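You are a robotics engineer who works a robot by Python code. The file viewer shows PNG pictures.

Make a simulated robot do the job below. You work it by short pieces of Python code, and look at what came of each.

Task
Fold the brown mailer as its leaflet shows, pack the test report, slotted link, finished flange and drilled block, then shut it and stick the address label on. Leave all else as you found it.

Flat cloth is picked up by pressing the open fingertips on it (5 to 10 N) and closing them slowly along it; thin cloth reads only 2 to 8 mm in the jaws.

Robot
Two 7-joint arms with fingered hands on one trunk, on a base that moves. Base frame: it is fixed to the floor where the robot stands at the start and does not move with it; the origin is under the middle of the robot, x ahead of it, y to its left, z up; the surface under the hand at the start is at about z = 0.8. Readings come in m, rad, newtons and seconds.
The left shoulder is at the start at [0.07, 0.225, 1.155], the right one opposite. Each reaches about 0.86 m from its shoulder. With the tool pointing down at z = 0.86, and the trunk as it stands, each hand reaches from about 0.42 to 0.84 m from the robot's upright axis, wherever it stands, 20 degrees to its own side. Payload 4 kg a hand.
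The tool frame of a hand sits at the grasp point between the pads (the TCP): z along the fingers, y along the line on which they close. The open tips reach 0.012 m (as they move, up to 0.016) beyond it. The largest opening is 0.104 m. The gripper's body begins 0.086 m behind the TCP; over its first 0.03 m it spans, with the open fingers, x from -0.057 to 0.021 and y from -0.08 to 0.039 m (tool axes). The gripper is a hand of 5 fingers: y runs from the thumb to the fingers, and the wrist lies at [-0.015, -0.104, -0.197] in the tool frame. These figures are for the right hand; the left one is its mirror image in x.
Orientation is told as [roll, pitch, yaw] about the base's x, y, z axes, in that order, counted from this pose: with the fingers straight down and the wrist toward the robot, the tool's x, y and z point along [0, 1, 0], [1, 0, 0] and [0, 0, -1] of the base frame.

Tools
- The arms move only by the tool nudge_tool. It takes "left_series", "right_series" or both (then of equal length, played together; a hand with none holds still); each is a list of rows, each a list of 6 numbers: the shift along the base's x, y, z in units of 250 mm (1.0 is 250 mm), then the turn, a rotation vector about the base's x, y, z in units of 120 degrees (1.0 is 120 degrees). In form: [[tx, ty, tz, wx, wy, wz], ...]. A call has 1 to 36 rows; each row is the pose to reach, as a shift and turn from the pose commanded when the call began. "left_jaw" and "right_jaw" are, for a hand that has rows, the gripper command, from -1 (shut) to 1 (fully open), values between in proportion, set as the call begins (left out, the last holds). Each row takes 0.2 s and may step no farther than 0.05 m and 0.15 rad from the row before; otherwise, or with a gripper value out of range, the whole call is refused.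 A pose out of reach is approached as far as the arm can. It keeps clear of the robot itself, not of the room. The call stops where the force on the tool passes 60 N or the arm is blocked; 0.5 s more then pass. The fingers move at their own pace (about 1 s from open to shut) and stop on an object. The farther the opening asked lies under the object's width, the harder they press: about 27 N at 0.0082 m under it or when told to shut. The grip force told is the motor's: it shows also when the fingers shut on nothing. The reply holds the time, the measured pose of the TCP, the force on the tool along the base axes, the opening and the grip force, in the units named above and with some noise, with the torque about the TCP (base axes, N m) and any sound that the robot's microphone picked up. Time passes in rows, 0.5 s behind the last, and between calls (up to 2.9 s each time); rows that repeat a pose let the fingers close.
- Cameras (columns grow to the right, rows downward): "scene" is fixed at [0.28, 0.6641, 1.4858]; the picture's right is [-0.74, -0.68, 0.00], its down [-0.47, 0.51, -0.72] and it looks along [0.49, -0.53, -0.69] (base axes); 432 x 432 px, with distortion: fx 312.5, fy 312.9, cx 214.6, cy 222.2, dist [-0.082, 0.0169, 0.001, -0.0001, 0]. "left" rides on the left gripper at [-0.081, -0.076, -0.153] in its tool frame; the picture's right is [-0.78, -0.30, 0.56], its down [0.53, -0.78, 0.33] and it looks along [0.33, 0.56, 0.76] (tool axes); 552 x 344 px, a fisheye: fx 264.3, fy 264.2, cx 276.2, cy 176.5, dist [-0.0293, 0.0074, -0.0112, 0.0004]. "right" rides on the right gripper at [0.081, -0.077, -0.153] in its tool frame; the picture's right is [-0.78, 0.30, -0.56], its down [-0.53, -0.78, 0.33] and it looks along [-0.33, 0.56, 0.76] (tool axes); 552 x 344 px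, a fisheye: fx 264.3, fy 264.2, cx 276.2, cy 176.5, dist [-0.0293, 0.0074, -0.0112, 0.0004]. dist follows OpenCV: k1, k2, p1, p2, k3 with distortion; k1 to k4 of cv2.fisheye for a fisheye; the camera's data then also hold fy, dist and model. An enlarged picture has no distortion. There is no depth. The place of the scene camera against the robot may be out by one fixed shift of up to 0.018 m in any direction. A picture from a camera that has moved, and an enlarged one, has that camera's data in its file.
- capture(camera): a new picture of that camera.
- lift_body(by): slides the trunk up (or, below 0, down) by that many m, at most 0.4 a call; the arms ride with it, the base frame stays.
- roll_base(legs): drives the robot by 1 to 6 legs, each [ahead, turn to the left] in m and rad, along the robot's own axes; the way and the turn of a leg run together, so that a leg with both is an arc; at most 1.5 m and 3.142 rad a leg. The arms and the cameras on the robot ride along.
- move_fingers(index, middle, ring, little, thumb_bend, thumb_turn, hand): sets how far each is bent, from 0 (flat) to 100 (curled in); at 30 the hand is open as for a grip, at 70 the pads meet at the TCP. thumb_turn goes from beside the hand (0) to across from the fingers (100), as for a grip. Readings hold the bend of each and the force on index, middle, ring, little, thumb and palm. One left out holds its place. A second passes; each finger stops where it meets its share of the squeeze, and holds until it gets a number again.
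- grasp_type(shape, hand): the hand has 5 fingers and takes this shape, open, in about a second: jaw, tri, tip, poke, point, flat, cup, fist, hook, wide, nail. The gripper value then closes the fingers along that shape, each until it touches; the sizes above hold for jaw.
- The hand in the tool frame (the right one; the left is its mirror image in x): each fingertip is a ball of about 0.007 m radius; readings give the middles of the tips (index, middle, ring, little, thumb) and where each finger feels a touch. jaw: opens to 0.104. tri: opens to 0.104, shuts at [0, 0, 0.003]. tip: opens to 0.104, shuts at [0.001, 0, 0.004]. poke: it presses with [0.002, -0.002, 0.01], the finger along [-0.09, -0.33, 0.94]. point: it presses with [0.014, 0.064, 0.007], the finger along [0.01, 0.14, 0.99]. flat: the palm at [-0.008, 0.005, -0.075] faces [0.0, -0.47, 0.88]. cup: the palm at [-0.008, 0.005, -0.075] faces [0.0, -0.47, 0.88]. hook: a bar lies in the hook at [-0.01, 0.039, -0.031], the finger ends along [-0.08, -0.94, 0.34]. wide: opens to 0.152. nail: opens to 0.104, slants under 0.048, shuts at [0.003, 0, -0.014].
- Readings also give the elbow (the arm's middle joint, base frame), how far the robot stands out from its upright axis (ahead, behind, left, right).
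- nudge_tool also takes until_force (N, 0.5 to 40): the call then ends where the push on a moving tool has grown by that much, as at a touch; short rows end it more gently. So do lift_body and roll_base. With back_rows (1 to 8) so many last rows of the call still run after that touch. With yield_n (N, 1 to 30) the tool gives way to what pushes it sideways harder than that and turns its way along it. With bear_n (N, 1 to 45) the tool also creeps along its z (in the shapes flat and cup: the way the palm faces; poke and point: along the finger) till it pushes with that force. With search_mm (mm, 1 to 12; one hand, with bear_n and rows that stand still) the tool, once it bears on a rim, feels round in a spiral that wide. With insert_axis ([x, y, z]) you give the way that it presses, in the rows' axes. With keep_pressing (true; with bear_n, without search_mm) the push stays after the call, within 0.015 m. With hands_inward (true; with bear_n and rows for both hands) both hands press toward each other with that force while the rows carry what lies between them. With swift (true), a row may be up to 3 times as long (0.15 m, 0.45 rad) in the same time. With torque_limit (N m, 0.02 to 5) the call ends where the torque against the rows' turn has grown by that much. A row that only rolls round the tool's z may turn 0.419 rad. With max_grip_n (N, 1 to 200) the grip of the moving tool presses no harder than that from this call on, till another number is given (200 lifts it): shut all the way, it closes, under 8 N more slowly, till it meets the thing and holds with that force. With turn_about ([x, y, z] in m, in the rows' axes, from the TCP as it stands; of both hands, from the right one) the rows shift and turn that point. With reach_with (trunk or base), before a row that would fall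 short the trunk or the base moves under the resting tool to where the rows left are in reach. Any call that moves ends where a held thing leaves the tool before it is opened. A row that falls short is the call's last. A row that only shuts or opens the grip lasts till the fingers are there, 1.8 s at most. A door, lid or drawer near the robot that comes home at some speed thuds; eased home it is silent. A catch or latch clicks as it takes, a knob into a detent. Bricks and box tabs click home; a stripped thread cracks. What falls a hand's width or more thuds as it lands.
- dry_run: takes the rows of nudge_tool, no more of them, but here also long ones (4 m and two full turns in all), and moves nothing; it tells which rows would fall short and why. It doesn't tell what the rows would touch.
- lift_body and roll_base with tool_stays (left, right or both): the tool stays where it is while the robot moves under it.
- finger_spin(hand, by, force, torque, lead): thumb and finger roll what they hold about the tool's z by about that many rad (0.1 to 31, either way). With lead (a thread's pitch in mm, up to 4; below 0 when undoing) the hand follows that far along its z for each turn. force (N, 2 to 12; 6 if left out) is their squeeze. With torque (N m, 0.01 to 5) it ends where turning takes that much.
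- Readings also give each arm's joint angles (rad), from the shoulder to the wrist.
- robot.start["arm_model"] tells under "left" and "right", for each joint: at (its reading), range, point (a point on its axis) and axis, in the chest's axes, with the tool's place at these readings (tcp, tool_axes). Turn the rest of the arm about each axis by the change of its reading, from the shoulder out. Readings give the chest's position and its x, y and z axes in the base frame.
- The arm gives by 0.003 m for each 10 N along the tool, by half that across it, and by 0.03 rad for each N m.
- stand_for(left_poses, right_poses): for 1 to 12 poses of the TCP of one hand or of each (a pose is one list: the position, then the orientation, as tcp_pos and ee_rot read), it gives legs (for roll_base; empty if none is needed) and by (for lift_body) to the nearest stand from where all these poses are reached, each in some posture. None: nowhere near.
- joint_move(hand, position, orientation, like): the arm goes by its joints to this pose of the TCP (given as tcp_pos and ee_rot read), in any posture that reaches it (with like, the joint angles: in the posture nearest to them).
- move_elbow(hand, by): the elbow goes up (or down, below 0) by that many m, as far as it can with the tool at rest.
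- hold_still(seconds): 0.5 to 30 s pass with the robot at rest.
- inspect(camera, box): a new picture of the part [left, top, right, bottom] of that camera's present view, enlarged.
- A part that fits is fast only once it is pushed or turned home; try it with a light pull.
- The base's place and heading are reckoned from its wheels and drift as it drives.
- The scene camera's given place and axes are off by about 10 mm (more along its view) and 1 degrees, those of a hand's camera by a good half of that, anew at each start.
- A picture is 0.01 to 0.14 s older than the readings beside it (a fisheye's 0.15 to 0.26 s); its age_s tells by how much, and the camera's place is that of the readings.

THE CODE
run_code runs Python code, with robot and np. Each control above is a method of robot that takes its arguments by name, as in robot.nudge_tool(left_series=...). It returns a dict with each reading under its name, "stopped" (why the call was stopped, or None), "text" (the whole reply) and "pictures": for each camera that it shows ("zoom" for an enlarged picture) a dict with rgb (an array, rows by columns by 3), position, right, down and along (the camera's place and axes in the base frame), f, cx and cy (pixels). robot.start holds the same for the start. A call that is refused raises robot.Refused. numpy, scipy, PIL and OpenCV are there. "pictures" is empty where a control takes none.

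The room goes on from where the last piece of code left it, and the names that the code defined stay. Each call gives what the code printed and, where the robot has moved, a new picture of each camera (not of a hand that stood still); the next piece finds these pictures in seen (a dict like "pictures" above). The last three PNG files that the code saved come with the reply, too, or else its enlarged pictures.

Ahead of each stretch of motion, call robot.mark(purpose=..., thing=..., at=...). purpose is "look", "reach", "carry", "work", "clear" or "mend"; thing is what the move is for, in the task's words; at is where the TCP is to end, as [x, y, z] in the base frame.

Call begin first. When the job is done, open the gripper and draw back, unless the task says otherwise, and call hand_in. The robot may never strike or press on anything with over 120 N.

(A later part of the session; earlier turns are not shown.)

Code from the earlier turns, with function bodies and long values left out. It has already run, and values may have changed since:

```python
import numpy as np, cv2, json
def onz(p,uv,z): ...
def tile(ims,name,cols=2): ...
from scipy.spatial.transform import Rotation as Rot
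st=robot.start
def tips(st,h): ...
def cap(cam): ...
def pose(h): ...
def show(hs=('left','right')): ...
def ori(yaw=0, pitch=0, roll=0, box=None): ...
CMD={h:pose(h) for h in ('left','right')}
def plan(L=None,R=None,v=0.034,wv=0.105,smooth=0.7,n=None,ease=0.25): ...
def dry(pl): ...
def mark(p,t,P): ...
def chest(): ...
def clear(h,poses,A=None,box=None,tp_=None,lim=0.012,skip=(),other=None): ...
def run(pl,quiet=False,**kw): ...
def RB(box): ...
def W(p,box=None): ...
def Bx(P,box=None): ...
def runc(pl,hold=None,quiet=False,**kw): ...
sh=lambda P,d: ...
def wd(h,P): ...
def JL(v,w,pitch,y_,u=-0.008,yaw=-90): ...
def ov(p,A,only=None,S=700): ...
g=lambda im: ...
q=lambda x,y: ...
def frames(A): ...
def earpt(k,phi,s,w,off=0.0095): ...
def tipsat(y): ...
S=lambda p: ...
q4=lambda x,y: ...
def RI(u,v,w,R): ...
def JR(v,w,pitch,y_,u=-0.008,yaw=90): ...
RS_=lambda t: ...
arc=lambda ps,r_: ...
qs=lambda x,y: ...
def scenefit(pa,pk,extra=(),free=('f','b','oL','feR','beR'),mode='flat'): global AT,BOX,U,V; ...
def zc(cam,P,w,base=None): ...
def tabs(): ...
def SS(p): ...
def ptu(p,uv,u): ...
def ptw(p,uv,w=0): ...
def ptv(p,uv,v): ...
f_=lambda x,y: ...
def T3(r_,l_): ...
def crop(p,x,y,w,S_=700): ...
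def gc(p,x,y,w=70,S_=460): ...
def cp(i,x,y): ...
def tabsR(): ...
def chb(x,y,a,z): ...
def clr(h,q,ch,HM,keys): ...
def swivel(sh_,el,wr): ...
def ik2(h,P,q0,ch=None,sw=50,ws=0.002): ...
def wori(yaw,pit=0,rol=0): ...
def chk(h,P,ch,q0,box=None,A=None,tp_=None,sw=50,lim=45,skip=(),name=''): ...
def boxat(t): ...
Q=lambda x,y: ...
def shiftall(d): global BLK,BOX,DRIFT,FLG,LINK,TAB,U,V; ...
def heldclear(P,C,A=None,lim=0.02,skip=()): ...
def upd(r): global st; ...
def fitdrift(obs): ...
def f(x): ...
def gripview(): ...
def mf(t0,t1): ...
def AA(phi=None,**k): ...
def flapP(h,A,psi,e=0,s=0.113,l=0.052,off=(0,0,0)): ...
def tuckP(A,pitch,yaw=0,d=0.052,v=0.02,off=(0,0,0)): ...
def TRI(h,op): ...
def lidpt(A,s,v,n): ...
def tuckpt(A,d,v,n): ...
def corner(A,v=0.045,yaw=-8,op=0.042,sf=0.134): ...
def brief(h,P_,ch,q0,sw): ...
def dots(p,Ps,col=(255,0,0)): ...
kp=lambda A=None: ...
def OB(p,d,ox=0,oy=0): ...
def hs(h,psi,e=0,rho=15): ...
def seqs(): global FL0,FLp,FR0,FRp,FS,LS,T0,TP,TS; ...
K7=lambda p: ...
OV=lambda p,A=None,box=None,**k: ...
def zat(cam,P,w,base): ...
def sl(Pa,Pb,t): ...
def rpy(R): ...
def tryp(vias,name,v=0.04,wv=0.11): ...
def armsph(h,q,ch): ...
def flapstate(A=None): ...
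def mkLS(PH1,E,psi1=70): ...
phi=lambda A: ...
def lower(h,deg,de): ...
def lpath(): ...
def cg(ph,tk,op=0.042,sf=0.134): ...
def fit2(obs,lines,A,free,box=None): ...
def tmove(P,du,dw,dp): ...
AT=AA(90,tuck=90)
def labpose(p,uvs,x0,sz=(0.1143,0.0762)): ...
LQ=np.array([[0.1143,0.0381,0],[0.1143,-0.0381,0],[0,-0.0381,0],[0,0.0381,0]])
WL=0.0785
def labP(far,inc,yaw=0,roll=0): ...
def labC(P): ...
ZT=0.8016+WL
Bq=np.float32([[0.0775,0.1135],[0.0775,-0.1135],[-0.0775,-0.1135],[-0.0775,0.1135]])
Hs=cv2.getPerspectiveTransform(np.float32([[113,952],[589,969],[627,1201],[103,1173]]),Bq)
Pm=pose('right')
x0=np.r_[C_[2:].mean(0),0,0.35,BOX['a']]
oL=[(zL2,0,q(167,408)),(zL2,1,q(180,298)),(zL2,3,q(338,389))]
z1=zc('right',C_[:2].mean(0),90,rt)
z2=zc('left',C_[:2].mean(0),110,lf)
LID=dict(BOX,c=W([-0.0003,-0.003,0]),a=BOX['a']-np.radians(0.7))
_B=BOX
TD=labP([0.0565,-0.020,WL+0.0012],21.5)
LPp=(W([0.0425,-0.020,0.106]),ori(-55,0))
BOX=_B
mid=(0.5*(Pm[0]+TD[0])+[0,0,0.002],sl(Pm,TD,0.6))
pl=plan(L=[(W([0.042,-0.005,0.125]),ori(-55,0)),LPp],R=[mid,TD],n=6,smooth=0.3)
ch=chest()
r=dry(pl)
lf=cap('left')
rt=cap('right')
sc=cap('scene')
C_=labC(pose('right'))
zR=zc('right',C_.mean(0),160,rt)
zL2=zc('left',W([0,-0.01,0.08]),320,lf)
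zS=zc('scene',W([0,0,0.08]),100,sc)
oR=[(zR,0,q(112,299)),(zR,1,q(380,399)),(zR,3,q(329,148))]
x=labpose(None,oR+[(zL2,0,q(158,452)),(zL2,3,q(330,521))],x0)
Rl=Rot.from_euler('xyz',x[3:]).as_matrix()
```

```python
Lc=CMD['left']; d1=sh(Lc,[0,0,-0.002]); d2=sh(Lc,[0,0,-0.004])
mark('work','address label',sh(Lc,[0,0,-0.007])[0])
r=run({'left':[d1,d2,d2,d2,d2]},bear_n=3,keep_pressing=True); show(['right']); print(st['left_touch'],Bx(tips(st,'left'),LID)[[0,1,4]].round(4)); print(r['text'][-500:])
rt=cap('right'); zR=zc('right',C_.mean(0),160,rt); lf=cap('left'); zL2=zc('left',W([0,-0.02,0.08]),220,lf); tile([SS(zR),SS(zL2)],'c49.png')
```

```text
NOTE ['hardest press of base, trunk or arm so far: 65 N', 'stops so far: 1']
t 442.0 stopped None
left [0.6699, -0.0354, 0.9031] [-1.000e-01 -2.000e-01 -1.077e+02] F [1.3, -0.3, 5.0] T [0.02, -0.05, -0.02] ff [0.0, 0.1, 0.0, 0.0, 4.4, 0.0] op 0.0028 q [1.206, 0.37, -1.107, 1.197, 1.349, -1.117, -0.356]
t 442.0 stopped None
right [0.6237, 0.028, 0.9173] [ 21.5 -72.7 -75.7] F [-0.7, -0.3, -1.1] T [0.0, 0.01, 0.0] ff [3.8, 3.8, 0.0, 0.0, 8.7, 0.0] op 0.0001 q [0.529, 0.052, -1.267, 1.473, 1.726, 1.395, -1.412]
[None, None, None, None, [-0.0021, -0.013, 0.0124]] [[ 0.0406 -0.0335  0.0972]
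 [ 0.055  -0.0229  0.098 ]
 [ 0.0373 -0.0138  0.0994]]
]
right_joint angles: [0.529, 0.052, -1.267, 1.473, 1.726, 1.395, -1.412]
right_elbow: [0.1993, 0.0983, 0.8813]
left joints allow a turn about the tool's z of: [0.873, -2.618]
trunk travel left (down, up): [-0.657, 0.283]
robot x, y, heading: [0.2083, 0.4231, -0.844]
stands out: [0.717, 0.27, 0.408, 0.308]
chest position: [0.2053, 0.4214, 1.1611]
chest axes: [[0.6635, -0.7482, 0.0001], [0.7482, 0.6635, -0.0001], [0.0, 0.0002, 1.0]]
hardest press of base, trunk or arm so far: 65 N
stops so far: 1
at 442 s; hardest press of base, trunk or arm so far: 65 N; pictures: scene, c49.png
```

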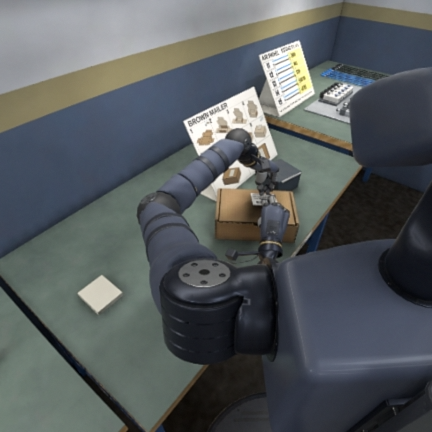

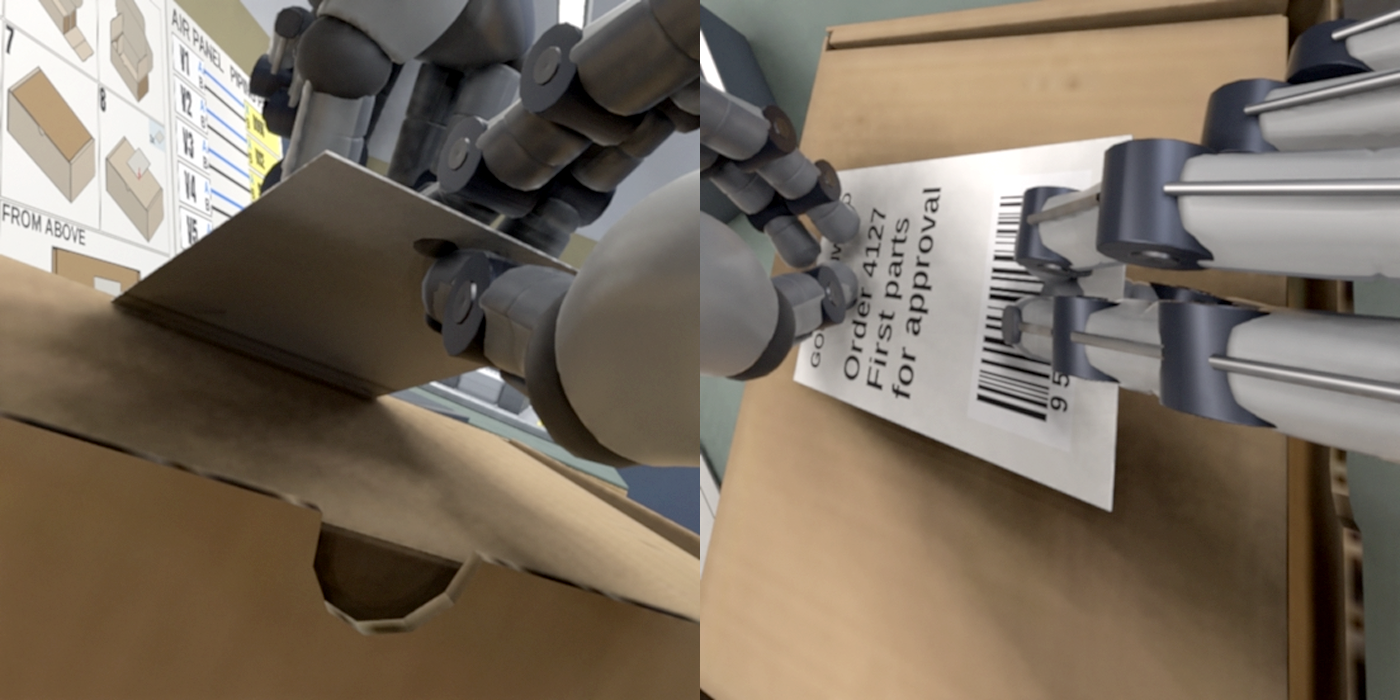

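```python
BOX=LID; Uu=RB(BOX)[:,0]; Vv=RB(BOX)[:,1]
Rc=CMD['right']; o1=sh(Rc,[0,0,-0.002]); o2=sh(Rc,-Uu*0.018+[0,0,-0.004]); o3=sh(Rc,-Uu*0.045-Vv*0.004+[0,0,0.0]); o4=(W([-0.115,-0.06,0.135]),ori(4,-66))
pl=plan(R=[o1,o2,o3,o4],n=10,smooth=0.3,ease=0.9); pl['right']=[Rc]+pl['right']
print([Bx(p[0]).round(3).tolist() for p in pl['right']]); print(clear('right',pl['right'],AT,lim=0.03,tp_=TRI('right',0.011)))
r=dry(pl); assert 'every row' in r['text']
mark('clear','address label',o4[0])
runc(pl,right_jaw=2*0.011/0.104-1); print(st['left_touch'],Bx(tips(st,'left'),LID)[[0,1,4]].round(4))
rt=cap('right'); lf=cap('left'); sc=cap('scene'); zR=zc('right',W([0,-0.02,0.08]),160,rt); zL2=zc('left',W([0,-0.01,0.08]),320,lf); zS=zc('scene',W([0,0,0.08]),100,sc)
TG=W(np.array([[0.057,0.018,WL],[0.057,-0.058,WL],[-0.057,-0.058,WL],[-0.057,0.018,WL]]))
tile([dots(zR,TG),dots(zL2,TG),SS(zS)],'c50.png')
```

```text
[[-0.036, -0.017, 0.115], [-0.04, -0.017, 0.114], [-0.047, -0.017, 0.112], [-0.059, -0.018, 0.112], [-0.074, -0.021, 0.114], [-0.086, -0.027, 0.118], [-0.095, -0.037, 0.123], [-0.103, -0.046, 0.128], [-0.109, -0.053, 0.131], [-0.113, -0.058, 0.134], [-0.115, -0.06, 0.135]]
{'table': (np.float64(20.3), 'wrist', 3), 'f': (np.float64(6.3), 'thumb2', 2), 'lid': (np.float64(6.6), 'thumb2', 2), 'tuck': (np.float64(6.6), 'thumb2', 2)}
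DRY every row is in reach
right fingertips at the last pose, as now bent (base frame): [[0.551, 0.066, 0.94], [0.539, 0.054, 0.941], [0.482, 0.095, 0.961], [0.471, 0.09, 0.961], [0.541, 0.064, 0.931]]
NOTE ['hardest press of base, trunk or arm so far: 65 N', 'stops so far: 1']
t 445.5 stopped None
left [0.671, -0.0347, 0.8942] [  -0.2   -0.2 -107.7] F [-0.6, 0.0, -0.1] T [0.0, 0.02, -0.05] ff [0.0, 0.0, 0.1, 0.0, 0.0, 0.0] op 0.0038 q [1.194, 0.37, -1.108, 1.19, 1.346, -1.108, -0.365]
right [0.5423, 0.0653, 0.9376] [  0.  -65.7 -48.6] F [-0.3, 0.2, -0.1] T [-0.01, -0.02, -0.01] ff [0.0, 0.0, 0.0, 0.0, 0.0, 0.0] op 0.0108 q [0.414, 0.286, -1.293, 1.988, 1.876, 1.353, -1.763]
None [[ 0.0407 -0.0322  0.0883]
 [ 0.0551 -0.0216  0.0891]
 [ 0.0367 -0.012   0.0905]]
at 446 s; hardest press of base, trunk or arm so far: 65 N; pictures: scene, right, left, c50.png
```

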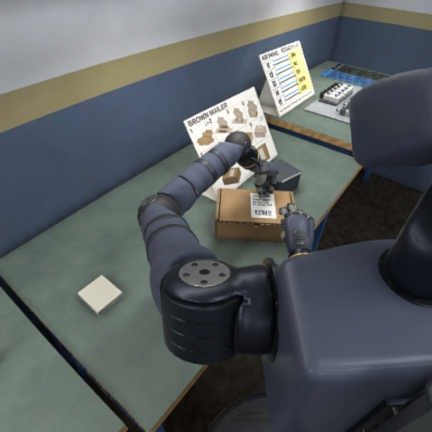

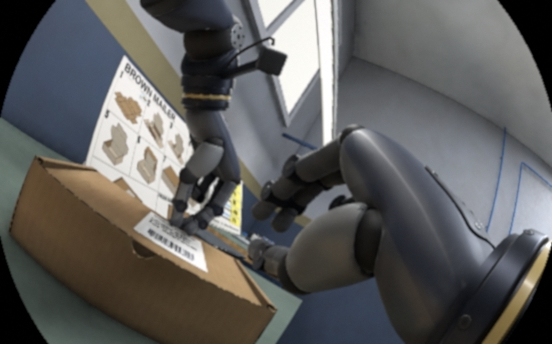

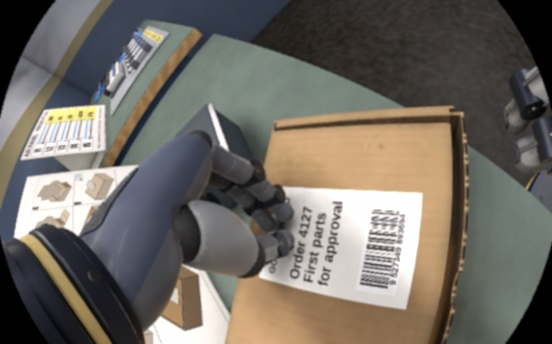

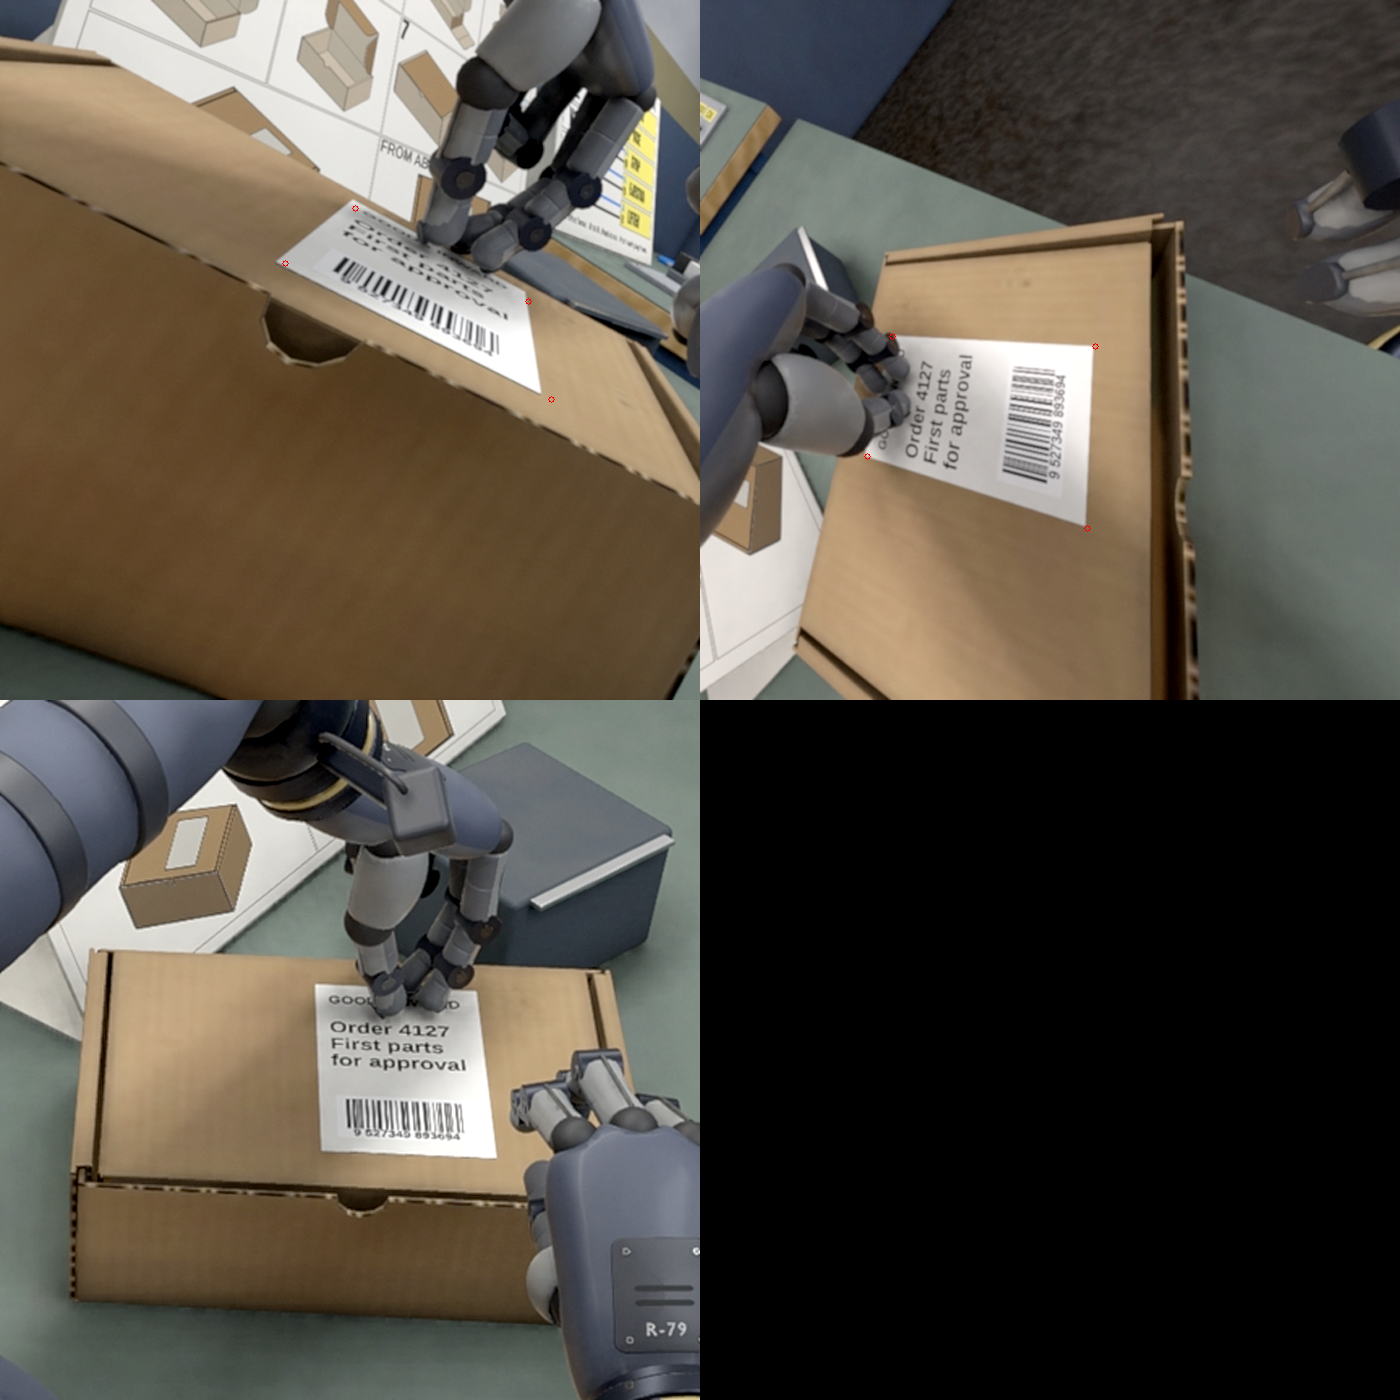

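```python
print('scene',cv2.perspectiveTransform(np.float32([[[316,984],[476,991],[497,1159],[322,1151]]]),Hs).round(4))
Lp_=pose('left'); CMD['left']=(Lp_[0],CMD['left'][1])
mark('work','address label',sh(Lp_,[0,0,-0.003])[0])
r=run({'left':[CMD['left']]*4},bear_n=10); print(st['left_touch'],Bx(tips(st,'left'),LID)[[0,1,4]].round(4),Bx(pose('left')[0]),Bx(CMD['left'][0]))
print([l for l in r['text'].split('\n') if 'mean' in l or 'heard' in l])
```

```text
scene [[[ 0.059   0.0151]
  [ 0.0583 -0.0597]
  [-0.0555 -0.0606]
  [-0.0561  0.0157]]]
left off by [-0.0016 -0.0015 -0.0021] 0.002
NOTE ['hardest press of base, trunk or arm so far: 65 N', 'stops so far: 1']
t 446.6 stopped None
left [0.6694, -0.0362, 0.8921] [-1.000e-01 -2.000e-01 -1.077e+02] F [1.0, 1.0, 10.0] T [0.15, -0.01, 0.03] ff [0.7, 0.4, 0.0, 0.1, 8.3, 0.0] op 0.0047 q [1.189, 0.367, -1.108, 1.183, 1.342, -1.103, -0.37]
[[-0.0051, 0.0108, 0.0112], [0.0131, 0.0073, 0.0125], None, None, [-0.0032, -0.0126, 0.0127]] [[ 0.041  -0.0343  0.0862]
 [ 0.0553 -0.0238  0.087 ]
 [ 0.037  -0.0142  0.0884]] [ 0.04277328 -0.02194046  0.0905    ] [ 0.04236632 -0.0222159   0.08892649]
['left_mean force: [1.03, 0.87, 8.03]', 'right_mean force: [-0.07, -0.02, -0.19]']
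at 447 s; hardest press of base, trunk or arm so far: 65 N; pictures: scene
```

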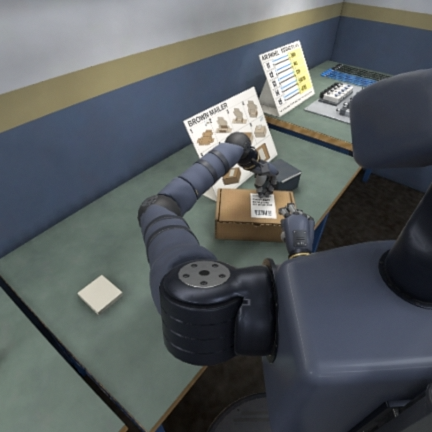

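```python
Lc=CMD['left']; Rl_=Lc[1]; prev=Bx(Lc[0]); Ls=[]
for tu,tv in ((0.040,-0.042),(-0.040,-0.042),(-0.040,-0.001),(0.0,-0.021)):
    tgt=np.array([tu+0.005,tv-0.007,0.0878+0.025*tu]); d=np.linalg.norm(tgt[:2]-prev[:2]); n=1 if d<0.035 else (2 if d<0.07 else 3)
    Ls.append((W([prev[0],prev[1],0.099]),Rl_))
    for k in range(1,n+1): Ls.append((W([*(prev[:2]+(tgt[:2]-prev[:2])*k/n),0.101 if k<n else 0.099]),Rl_))
    Ls+=[(W(tgt+[0,0,0.003]),Rl_),(W(tgt),Rl_),(W(tgt),Rl_)]; prev=tgt
RE=(W([-0.17,-0.20,0.18]),ori(15,-50))
pr=plan(R=[RE],n=9,ease=0.6)['right']; Rs=pr+[RE]*(len(Ls)-len(pr)); print(len(Ls))
print(clear('left',Ls,AT,lim=0.02,other=Rs,skip=('lid',)),clear('right',Rs,AT,lim=0.04,tp_=TRI('right',0.104)))
ch=chest(); chk('left',Ls[-8],ch,st['left_joint angles'],sw=35,lim=60); chk('right',RE,ch,st['right_joint angles'],sw=45,lim=60)
r=dry({'left':Ls,'right':Rs}); assert 'every row' in r['text']
mark('work','address label',Ls[-1][0])
runc({'left':Ls,'right':Rs},right_jaw=0.2); print(st['left_touch'],Bx(tips(st,'left'),LID)[[0,1,4]].round(4))
rt=cap('right'); lf=cap('left'); sc=cap('scene'); zR=zc('right',W([0,-0.02,0.08]),130,rt); zL2=zc('left',W([0,-0.01,0.08]),320,lf); zS=zc('scene',W([0,0,0.08]),100,sc)
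tile([dots(zR,TG),dots(zL2,TG),SS(zS)],'c51.png')
```

```text
24
{'b': (np.float64(15.2), 'middle3', 4)} {}
 err 0.0 0.0 d 0.477 sw 35 el [0.64 0.41 0.95] [ 0.78  0.31 -0.57  1.59  0.94 -1.47 -0.34] {}
 err 0.029 0.1 d 0.246 sw -45 el [-0.06  0.06  0.91] [ 0.07  0.74 -0.85  2.48  2.26  1.   -1.9 ] {}
DRY right hand would fall short: row 7, 8, 9, 10, 11, 12, 13, 14, 15, 16, 17, 18, 19, 20, 21, 22, 23, 24 (row 7: joint 4 at its end (1 is at the shoulder); short by 0.011 m and 0.017 rad; the last pose is in reach with the trunk moved by 0.05 m; with reach_with the robot looks for a place from which the rows are in reach)
left fingertips at the last pose, as now bent (base frame): [[0.633, -0.016, 0.881], [0.649, -0.021, 0.881], [0.669, -0.01, 0.94], [0.68, -0.013, 0.947], [0.646, 0.0, 0.882]]
right fingertips at the last pose, as now bent (base frame): [[0.411, 0.023, 0.989], [0.4, 0.01, 0.989], [0.345, 0.032, 1.013], [0.334, 0.027, 1.016], [0.392, 0.028, 0.97]]
Traceback (most recent call last):
  File "code299", line 11, in <module>
    r=dry({'left':Ls,'right':Rs}); assert 'every row' in r['text']
                                          ^^^^^^^^^^^^^^^^^^^^^^^^
AssertionError
at 447 s; hardest press of base, trunk or arm so far: 65 N; pictures: scene
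```

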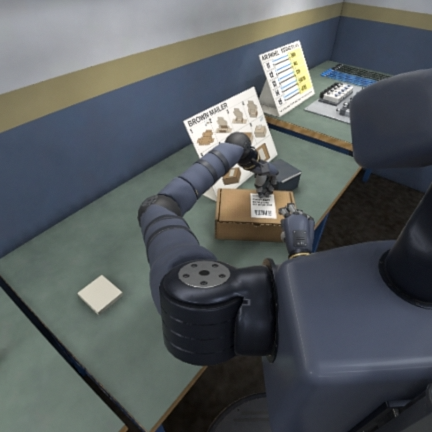

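```python
RE=(W([-0.085,-0.235,0.165]),ori(12,-62))
pr=plan(R=[RE],n=9,ease=0.6)['right']; Rs=pr+[RE]*(len(Ls)-len(pr))
c=clear('right',Rs,AT,lim=0.04,tp_=TRI('right',0.104)); print(clear('left',Ls,AT,lim=0.02,other=Rs,skip=('lid',)),c)
print([ (i,clear('right',[P],AT,lim=0.03,tp_=TRI('right',min(0.104,0.011+0.02*(i+2))))) for i,P in enumerate(pr)])
chk('right',RE,ch,st['right_joint angles'],sw=45,lim=60)
r=dry({'left':Ls,'right':Rs})
```

```text
{'b': (np.float64(15.2), 'middle3', 4)} {'f': (np.float64(38.1), 'thumb3', 2), 'feR': (np.float64(39.3), 'thumb3', 2)}
[(0, {}), (1, {}), (2, {}), (3, {}), (4, {}), (5, {}), (6, {}), (7, {}), (8, {})]
 err 0.0 0.0 d 0.295 sw -45 el [-0.06  0.08  0.9 ] [-0.01  0.68 -0.55  2.31  2.24  0.71 -1.81] {}
DRY every row is in reach
left fingertips at the last pose, as now bent (base frame): [[0.633, -0.016, 0.881], [0.649, -0.021, 0.881], [0.669, -0.01, 0.94], [0.68, -0.013, 0.947], [0.646, 0.0, 0.882]]
right fingertips at the last pose, as now bent (base frame): [[0.433, -0.065, 0.976], [0.422, -0.078, 0.976], [0.365, -0.051, 0.987], [0.353, -0.055, 0.99], [0.418, -0.063, 0.954]]
at 447 s; hardest press of base, trunk or arm so far: 65 N; pictures: scene
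```

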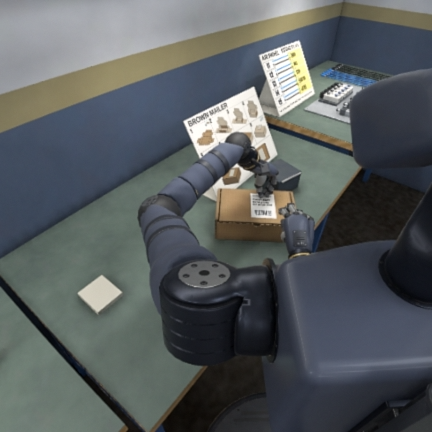

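```python
mark('work','address label',Ls[-1][0])
runc({'left':Ls,'right':Rs},right_jaw=1.0); print(st['left_touch'],Bx(tips(st,'left'),LID)[[0,1,4]].round(4),st['left_elbow'])
rt=cap('right'); lf=cap('left'); sc=cap('scene'); zR=zc('right',W([0,-0.02,0.08]),130,rt); zL2=zc('left',W([0,-0.01,0.08]),320,lf); zS=zc('scene',W([0,0,0.08]),100,sc)
tile([dots(zR,TG),dots(zL2,TG),SS(zS)],'c51.png')
```

```text
NOTE ['hardest press of base, trunk or arm so far: 65 N', 'stops so far: 1']
t 452.2 stopped None
left [0.6423, -0.0107, 0.8912] [-1.000e-01 -5.000e-01 -1.077e+02] F [-0.2, 0.3, 8.0] T [-0.01, -0.02, 0.03] ff [1.3, 3.4, 0.1, 0.0, 4.4, 0.0] op 0.0055 q [1.141, 0.445, -1.114, 1.395, 1.286, -1.107, -0.234]
right [0.4216, -0.0664, 0.9671] [  0.7 -62.2 -41.3] F [-0.1, -0.9, 1.4] T [-0.01, -0.01, -0.01] ff [0.0, 0.1, 0.0, 0.1, 0.0, 0.1] op 0.1024 q [0.433, 0.983, -1.098, 2.313, 2.178, 1.061, -1.457]
[[-0.0047, 0.0109, 0.0119], [0.0132, 0.0065, 0.0117], None, None, [-0.0031, -0.0128, 0.0117]] [[ 0.0038 -0.0408  0.0864]
 [ 0.0186 -0.0299  0.0862]
 [ 0.0003 -0.0203  0.0874]] [0.7012, 0.3907, 1.0436]
at 452 s; hardest press of base, trunk or arm so far: 65 N; pictures: scene, right, left, c51.png
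```

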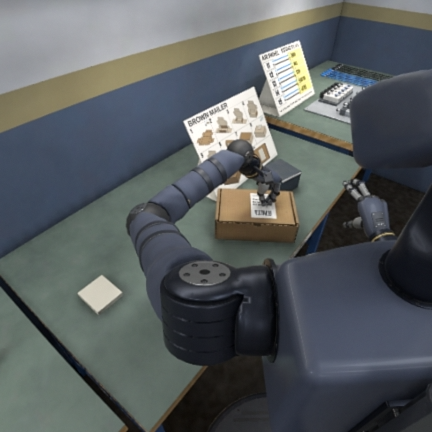

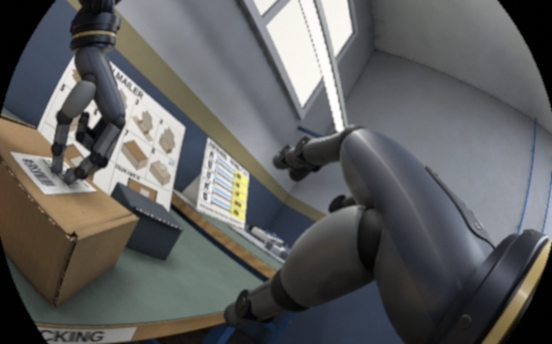

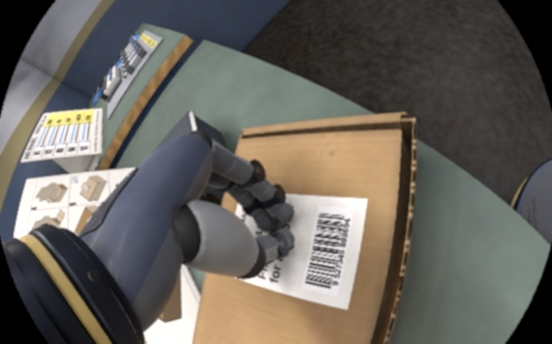

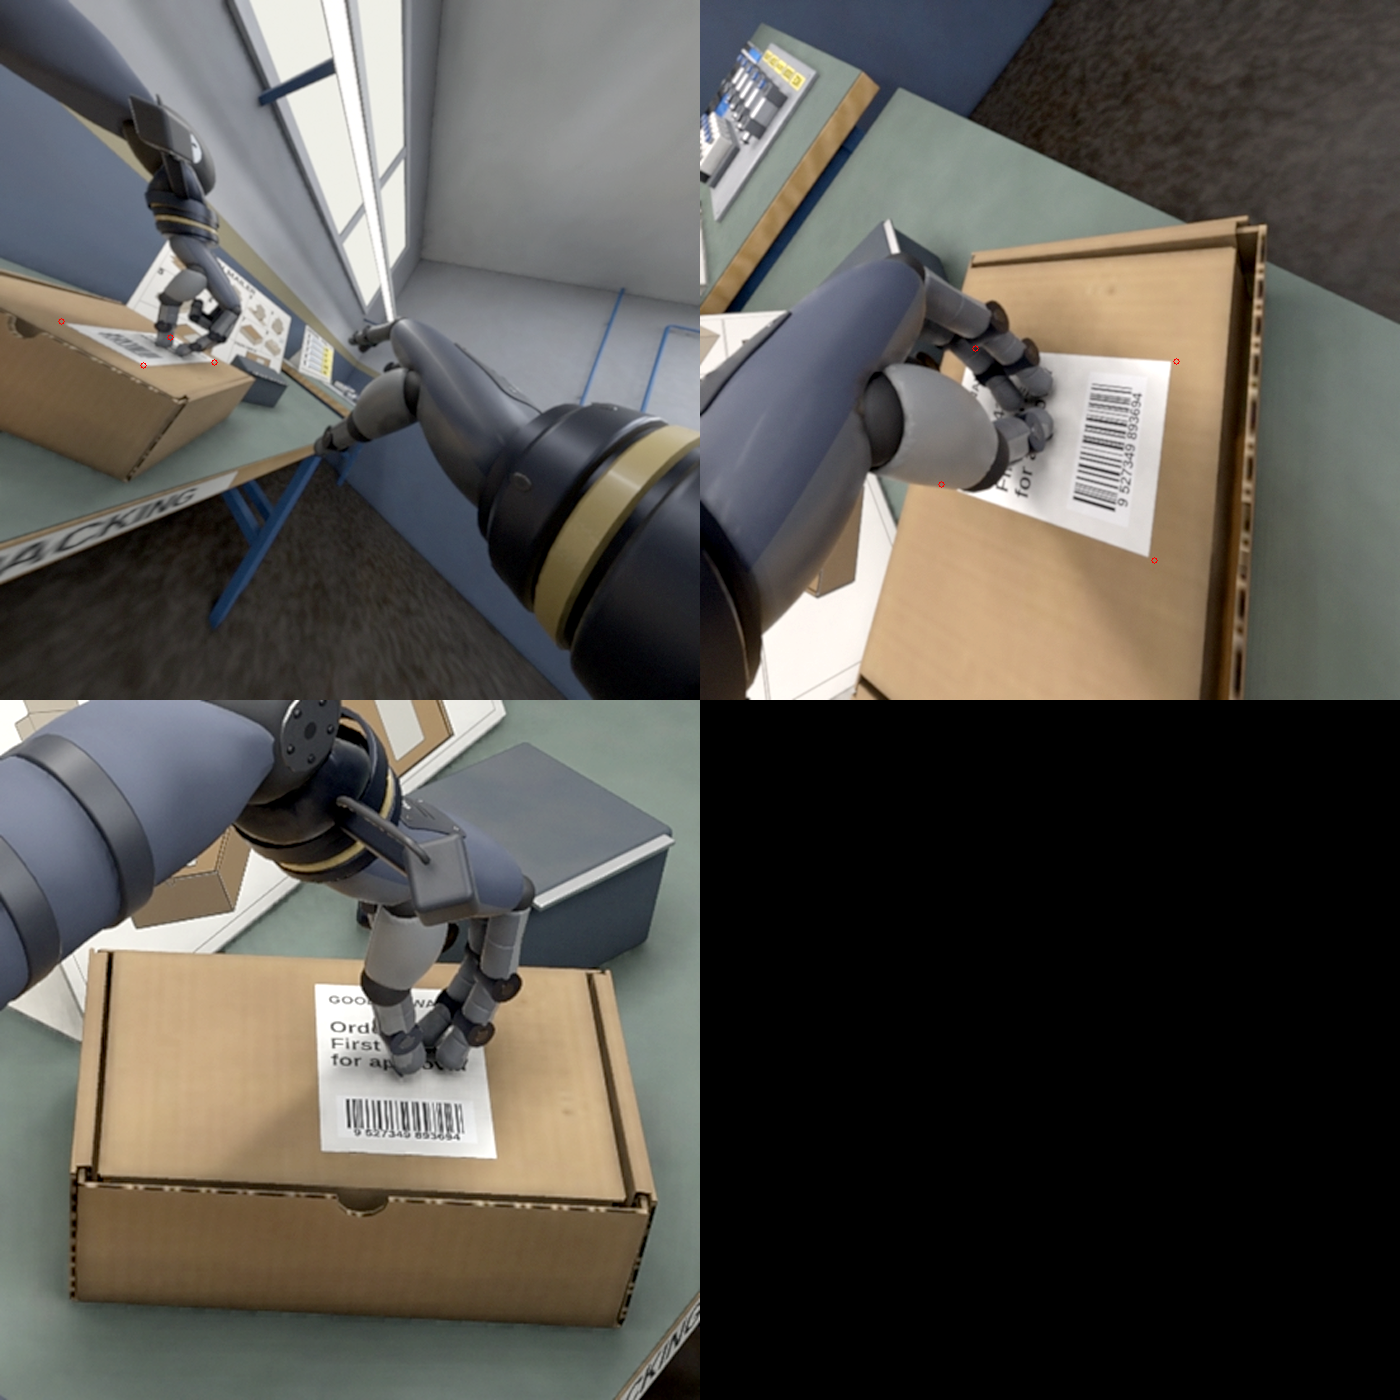

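```python
zS0=zc('scene',W([0,-0.02,0.08]),72,sc)
Lc=CMD['left']; e1=sh(Lc,[0,0,0.002]); Ls=[e1,e1]+[sh(e1,Vv*0.002*i) for i in (1,2,3,4)]
mark('work','address label',Ls[-1][0])
r=run({'left':Ls},bear_n=2.5); print(st['left_touch'],Bx(tips(st,'left'),LID)[[0,1,4]].round(4),(RB(BOX).T@np.array(st['left_ft_force'])).round(1))
zS1=zc('scene',W([0,-0.02,0.08]),72,sc)
d=np.abs(zS0['rgb'].astype(int)-zS1['rgb'].astype(int)).clip(0,85).astype(np.uint8)*3
tile([S(zS0),S(zS1),cv2.resize(d,(700,700))],'c52.png')
```

```text
NOTE ['hardest press of base, trunk or arm so far: 65 N', 'stops so far: 1']
t 453.9 stopped None
left [0.6485, -0.0059, 0.8902] [-1.000e-01 -3.000e-01 -1.077e+02] F [-1.2, -0.6, 3.0] T [-0.03, -0.03, -0.03] ff [0.0, 2.5, 0.1, 0.0, 0.0, 0.0] op 0.0041 q [1.14, 0.463, -1.107, 1.401, 1.295, -1.114, -0.244]
[None, [0.0128, 0.008, 0.0118], None, None, None] [[ 0.0038 -0.0329  0.0854]
 [ 0.0191 -0.0236  0.0839]
 [ 0.0002 -0.0125  0.0865]] [-0.2 -1.3  3. ]
at 454 s; hardest press of base, trunk or arm so far: 65 N; pictures: scene, left, c52.png
```

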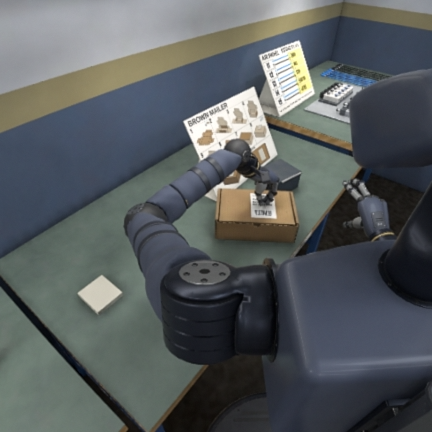

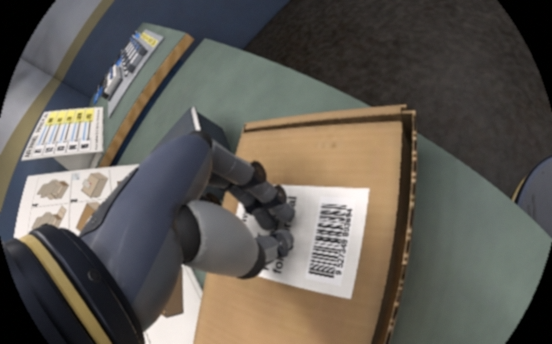

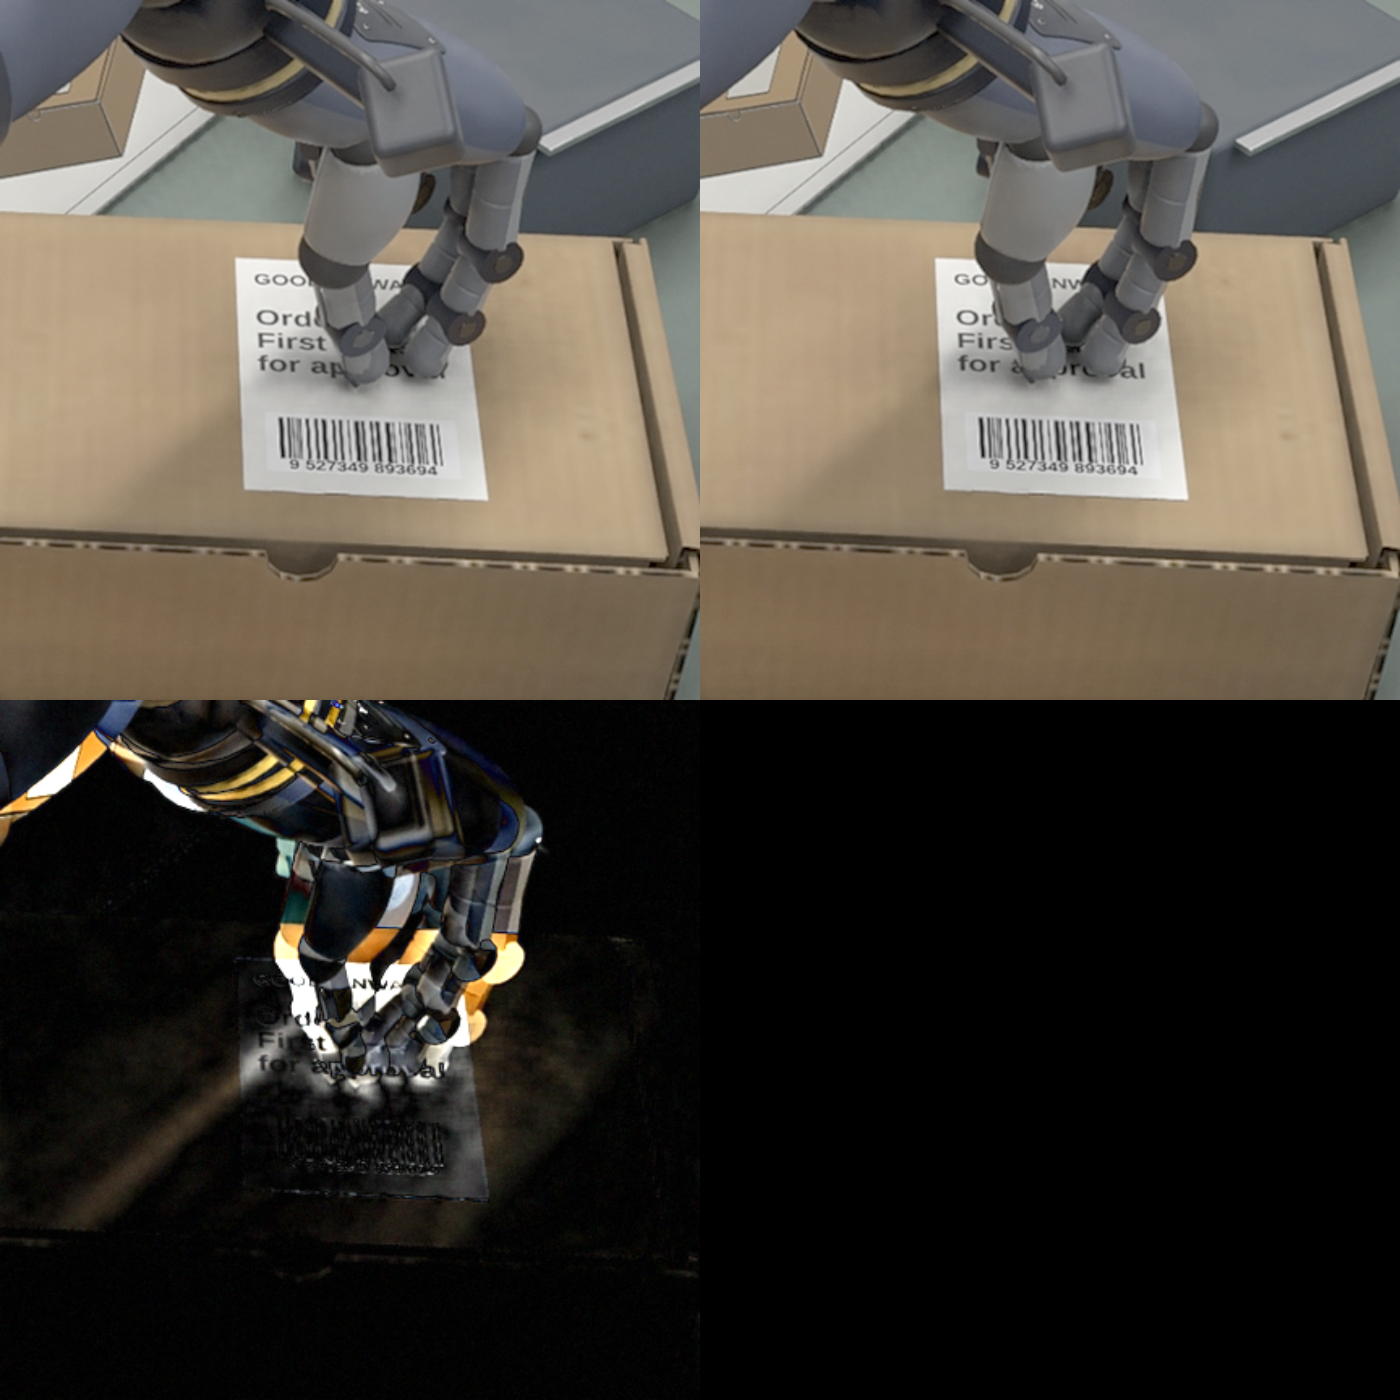

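```python
Lc=CMD['left']; Rl_=Lc[1]; p0=Bx(pose('left')[0]); tgt=np.array([0.043,-0.007,0.0882])
Ls=[(W([p0[0],p0[1],0.099]),Rl_),(W([*(p0[:2]+tgt[:2])/2,0.101]),Rl_),(W([*tgt[:2],0.099]),Rl_),(W(tgt+[0,0,0.003]),Rl_),(W(tgt),Rl_),(W(tgt),Rl_)]
mark('work','address label',Ls[-1][0])
run({'left':Ls}); print(st['left_touch'])
LE=(W([-0.05,0.17,0.22]),ori(-50,0)); pl=plan(L=[(W([0.04,0.0,0.125]),Rl_),LE],ease=0.6)
print(clear('left',pl['left'][1:],AT,lim=0.04,tp_=TRI('left',0.104)))
ch=chest(); chk('left',LE,ch,st['left_joint angles'],sw=35,lim=80)
r=dry(pl); assert 'every row' in r['text']
mark('clear','mailer',LE[0])
l1=sh(CMD['left'],[0,0,0.008]); run({'left':[l1]+pl['left']},left_jaw=1.0); print(st['left_elbow'])
rt=cap('right'); lf=cap('left'); sc=cap('scene'); zR=zc('right',W([0,-0.02,0.06]),170,rt); zL2=zc('left',W([0,0,0.06]),200,lf); zS=zc('scene',W([0,0,0.06]),100,sc)
tile([SS(zR),SS(zL2),SS(zS),S(sc)],'c53.png')
```

```text
NOTE ['hardest press of base, trunk or arm so far: 65 N', 'stops so far: 1']
t 455.6 stopped None
left [0.6813, -0.0271, 0.8923] [  -0.2   -0.2 -107.7] F [0.1, 0.3, 3.1] T [0.03, 0.01, 0.02] ff [0.0, 0.7, 0.0, 0.1, 2.3, 0.0] op 0.0061 q [1.175, 0.394, -1.079, 1.197, 1.347, -1.121, -0.394]
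[None, [0.0135, 0.0072, 0.0104], None, None, [-0.0046, -0.0119, 0.0122]]
{'b': (np.float64(38.7), 'middle3', 0), 'lid': (np.float64(38.6), 'middle3', 0)}
 err 0.0 0.0 d 0.471 sw 35 el [0.71 0.47 1.01] [ 0.94  0.61 -0.31  1.62  1.23 -1.75 -0.4 ] {}
DRY every row is in reach
left fingertips at the last pose, as now bent (base frame): [[0.756, 0.149, 1.02], [0.774, 0.145, 1.02], [0.793, 0.157, 1.078], [0.803, 0.155, 1.085], [0.769, 0.165, 1.02]]
NOTE ['hardest press of base, trunk or arm so far: 65 N', 'stops so far: 1']
t 457.9 stopped None
left [0.7678, 0.1538, 1.0236] [   0.5    0.2 -102.6] F [0.5, -0.9, -0.3] T [0.01, -0.03, -0.02] ff [0.1, 0.0, 0.0, 0.0, 0.0, 0.0] op 0.0982 q [1.216, 0.915, -0.88, 1.62, 1.571, -1.37, -0.34]
[0.7472, 0.5328, 1.1021]
at 458 s; hardest press of base, trunk or arm so far: 65 N; pictures: scene, left, c53.png
```

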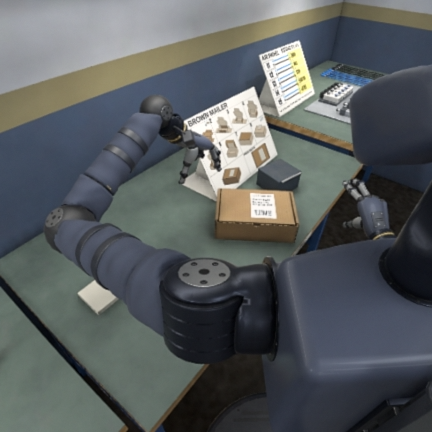

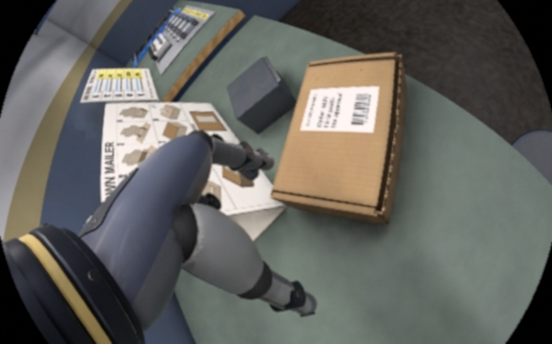

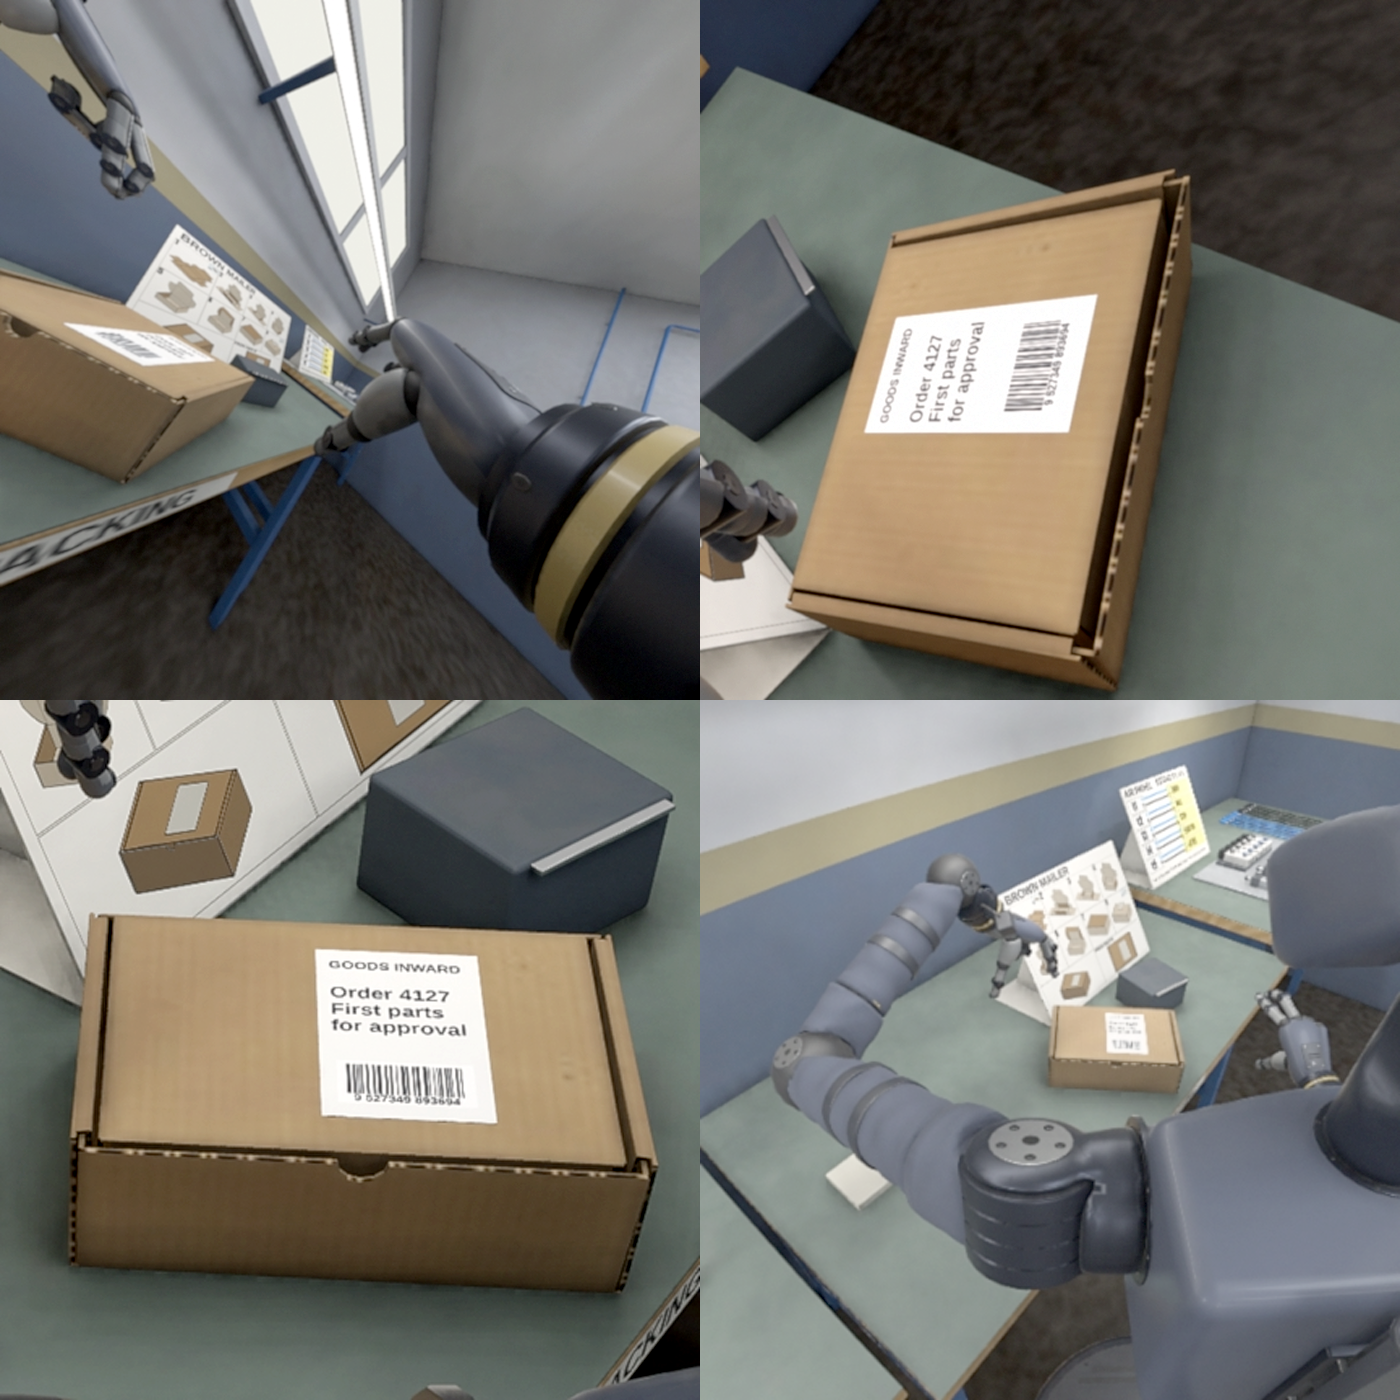

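```python
s0=robot.start['pictures']['scene']['rgb']; sc=cap('scene')
for nm,uv in (('lid',[(192,247),(462,199),(375,635),(93,591)]),('label',[(198,317),(397,295),(369,432),(164,433)])):
    print(nm,[Bx(onz(zL2,q(*a),ZT),LID).round(4)[:2].tolist() for a in uv])
Hl=cv2.getPerspectiveTransform(np.float32([(192,247),(93,591),(375,635),(462,199)]),np.float32([[0.0775,-0.1135],[0.0775,0.1135],[-0.0775,0.1135],[-0.0775,-0.1135]]))
print(cv2.perspectiveTransform(np.float32([[(198,317),(397,295),(369,432),(164,433)]]),Hl)[0].mean(0))
lf=cap('left'); zr_=zc('left',W([-0.075,0.11,0.07]),70,lf); zq=zc('right',W([-0.075,-0.11,0.06]),80,cap('right'))
tile([cv2.resize(s0,(700,700),interpolation=cv2.INTER_CUBIC),cv2.resize(sc['rgb'],(700,700),interpolation=cv2.INTER_CUBIC),SS(zr_),SS(zq)],'c54.png')
```

```text
lid [[0.0756, -0.1091], [-0.0784, -0.1044], [-0.0775, 0.117], [0.0765, 0.1182]]
label [[0.0567, -0.0561], [-0.0569, -0.0534], [-0.0573, 0.0213], [0.0581, 0.0202]]
[ 0.0016556  -0.02268632]
at 458 s; hardest press of base, trunk or arm so far: 65 N; pictures: c54.png
```

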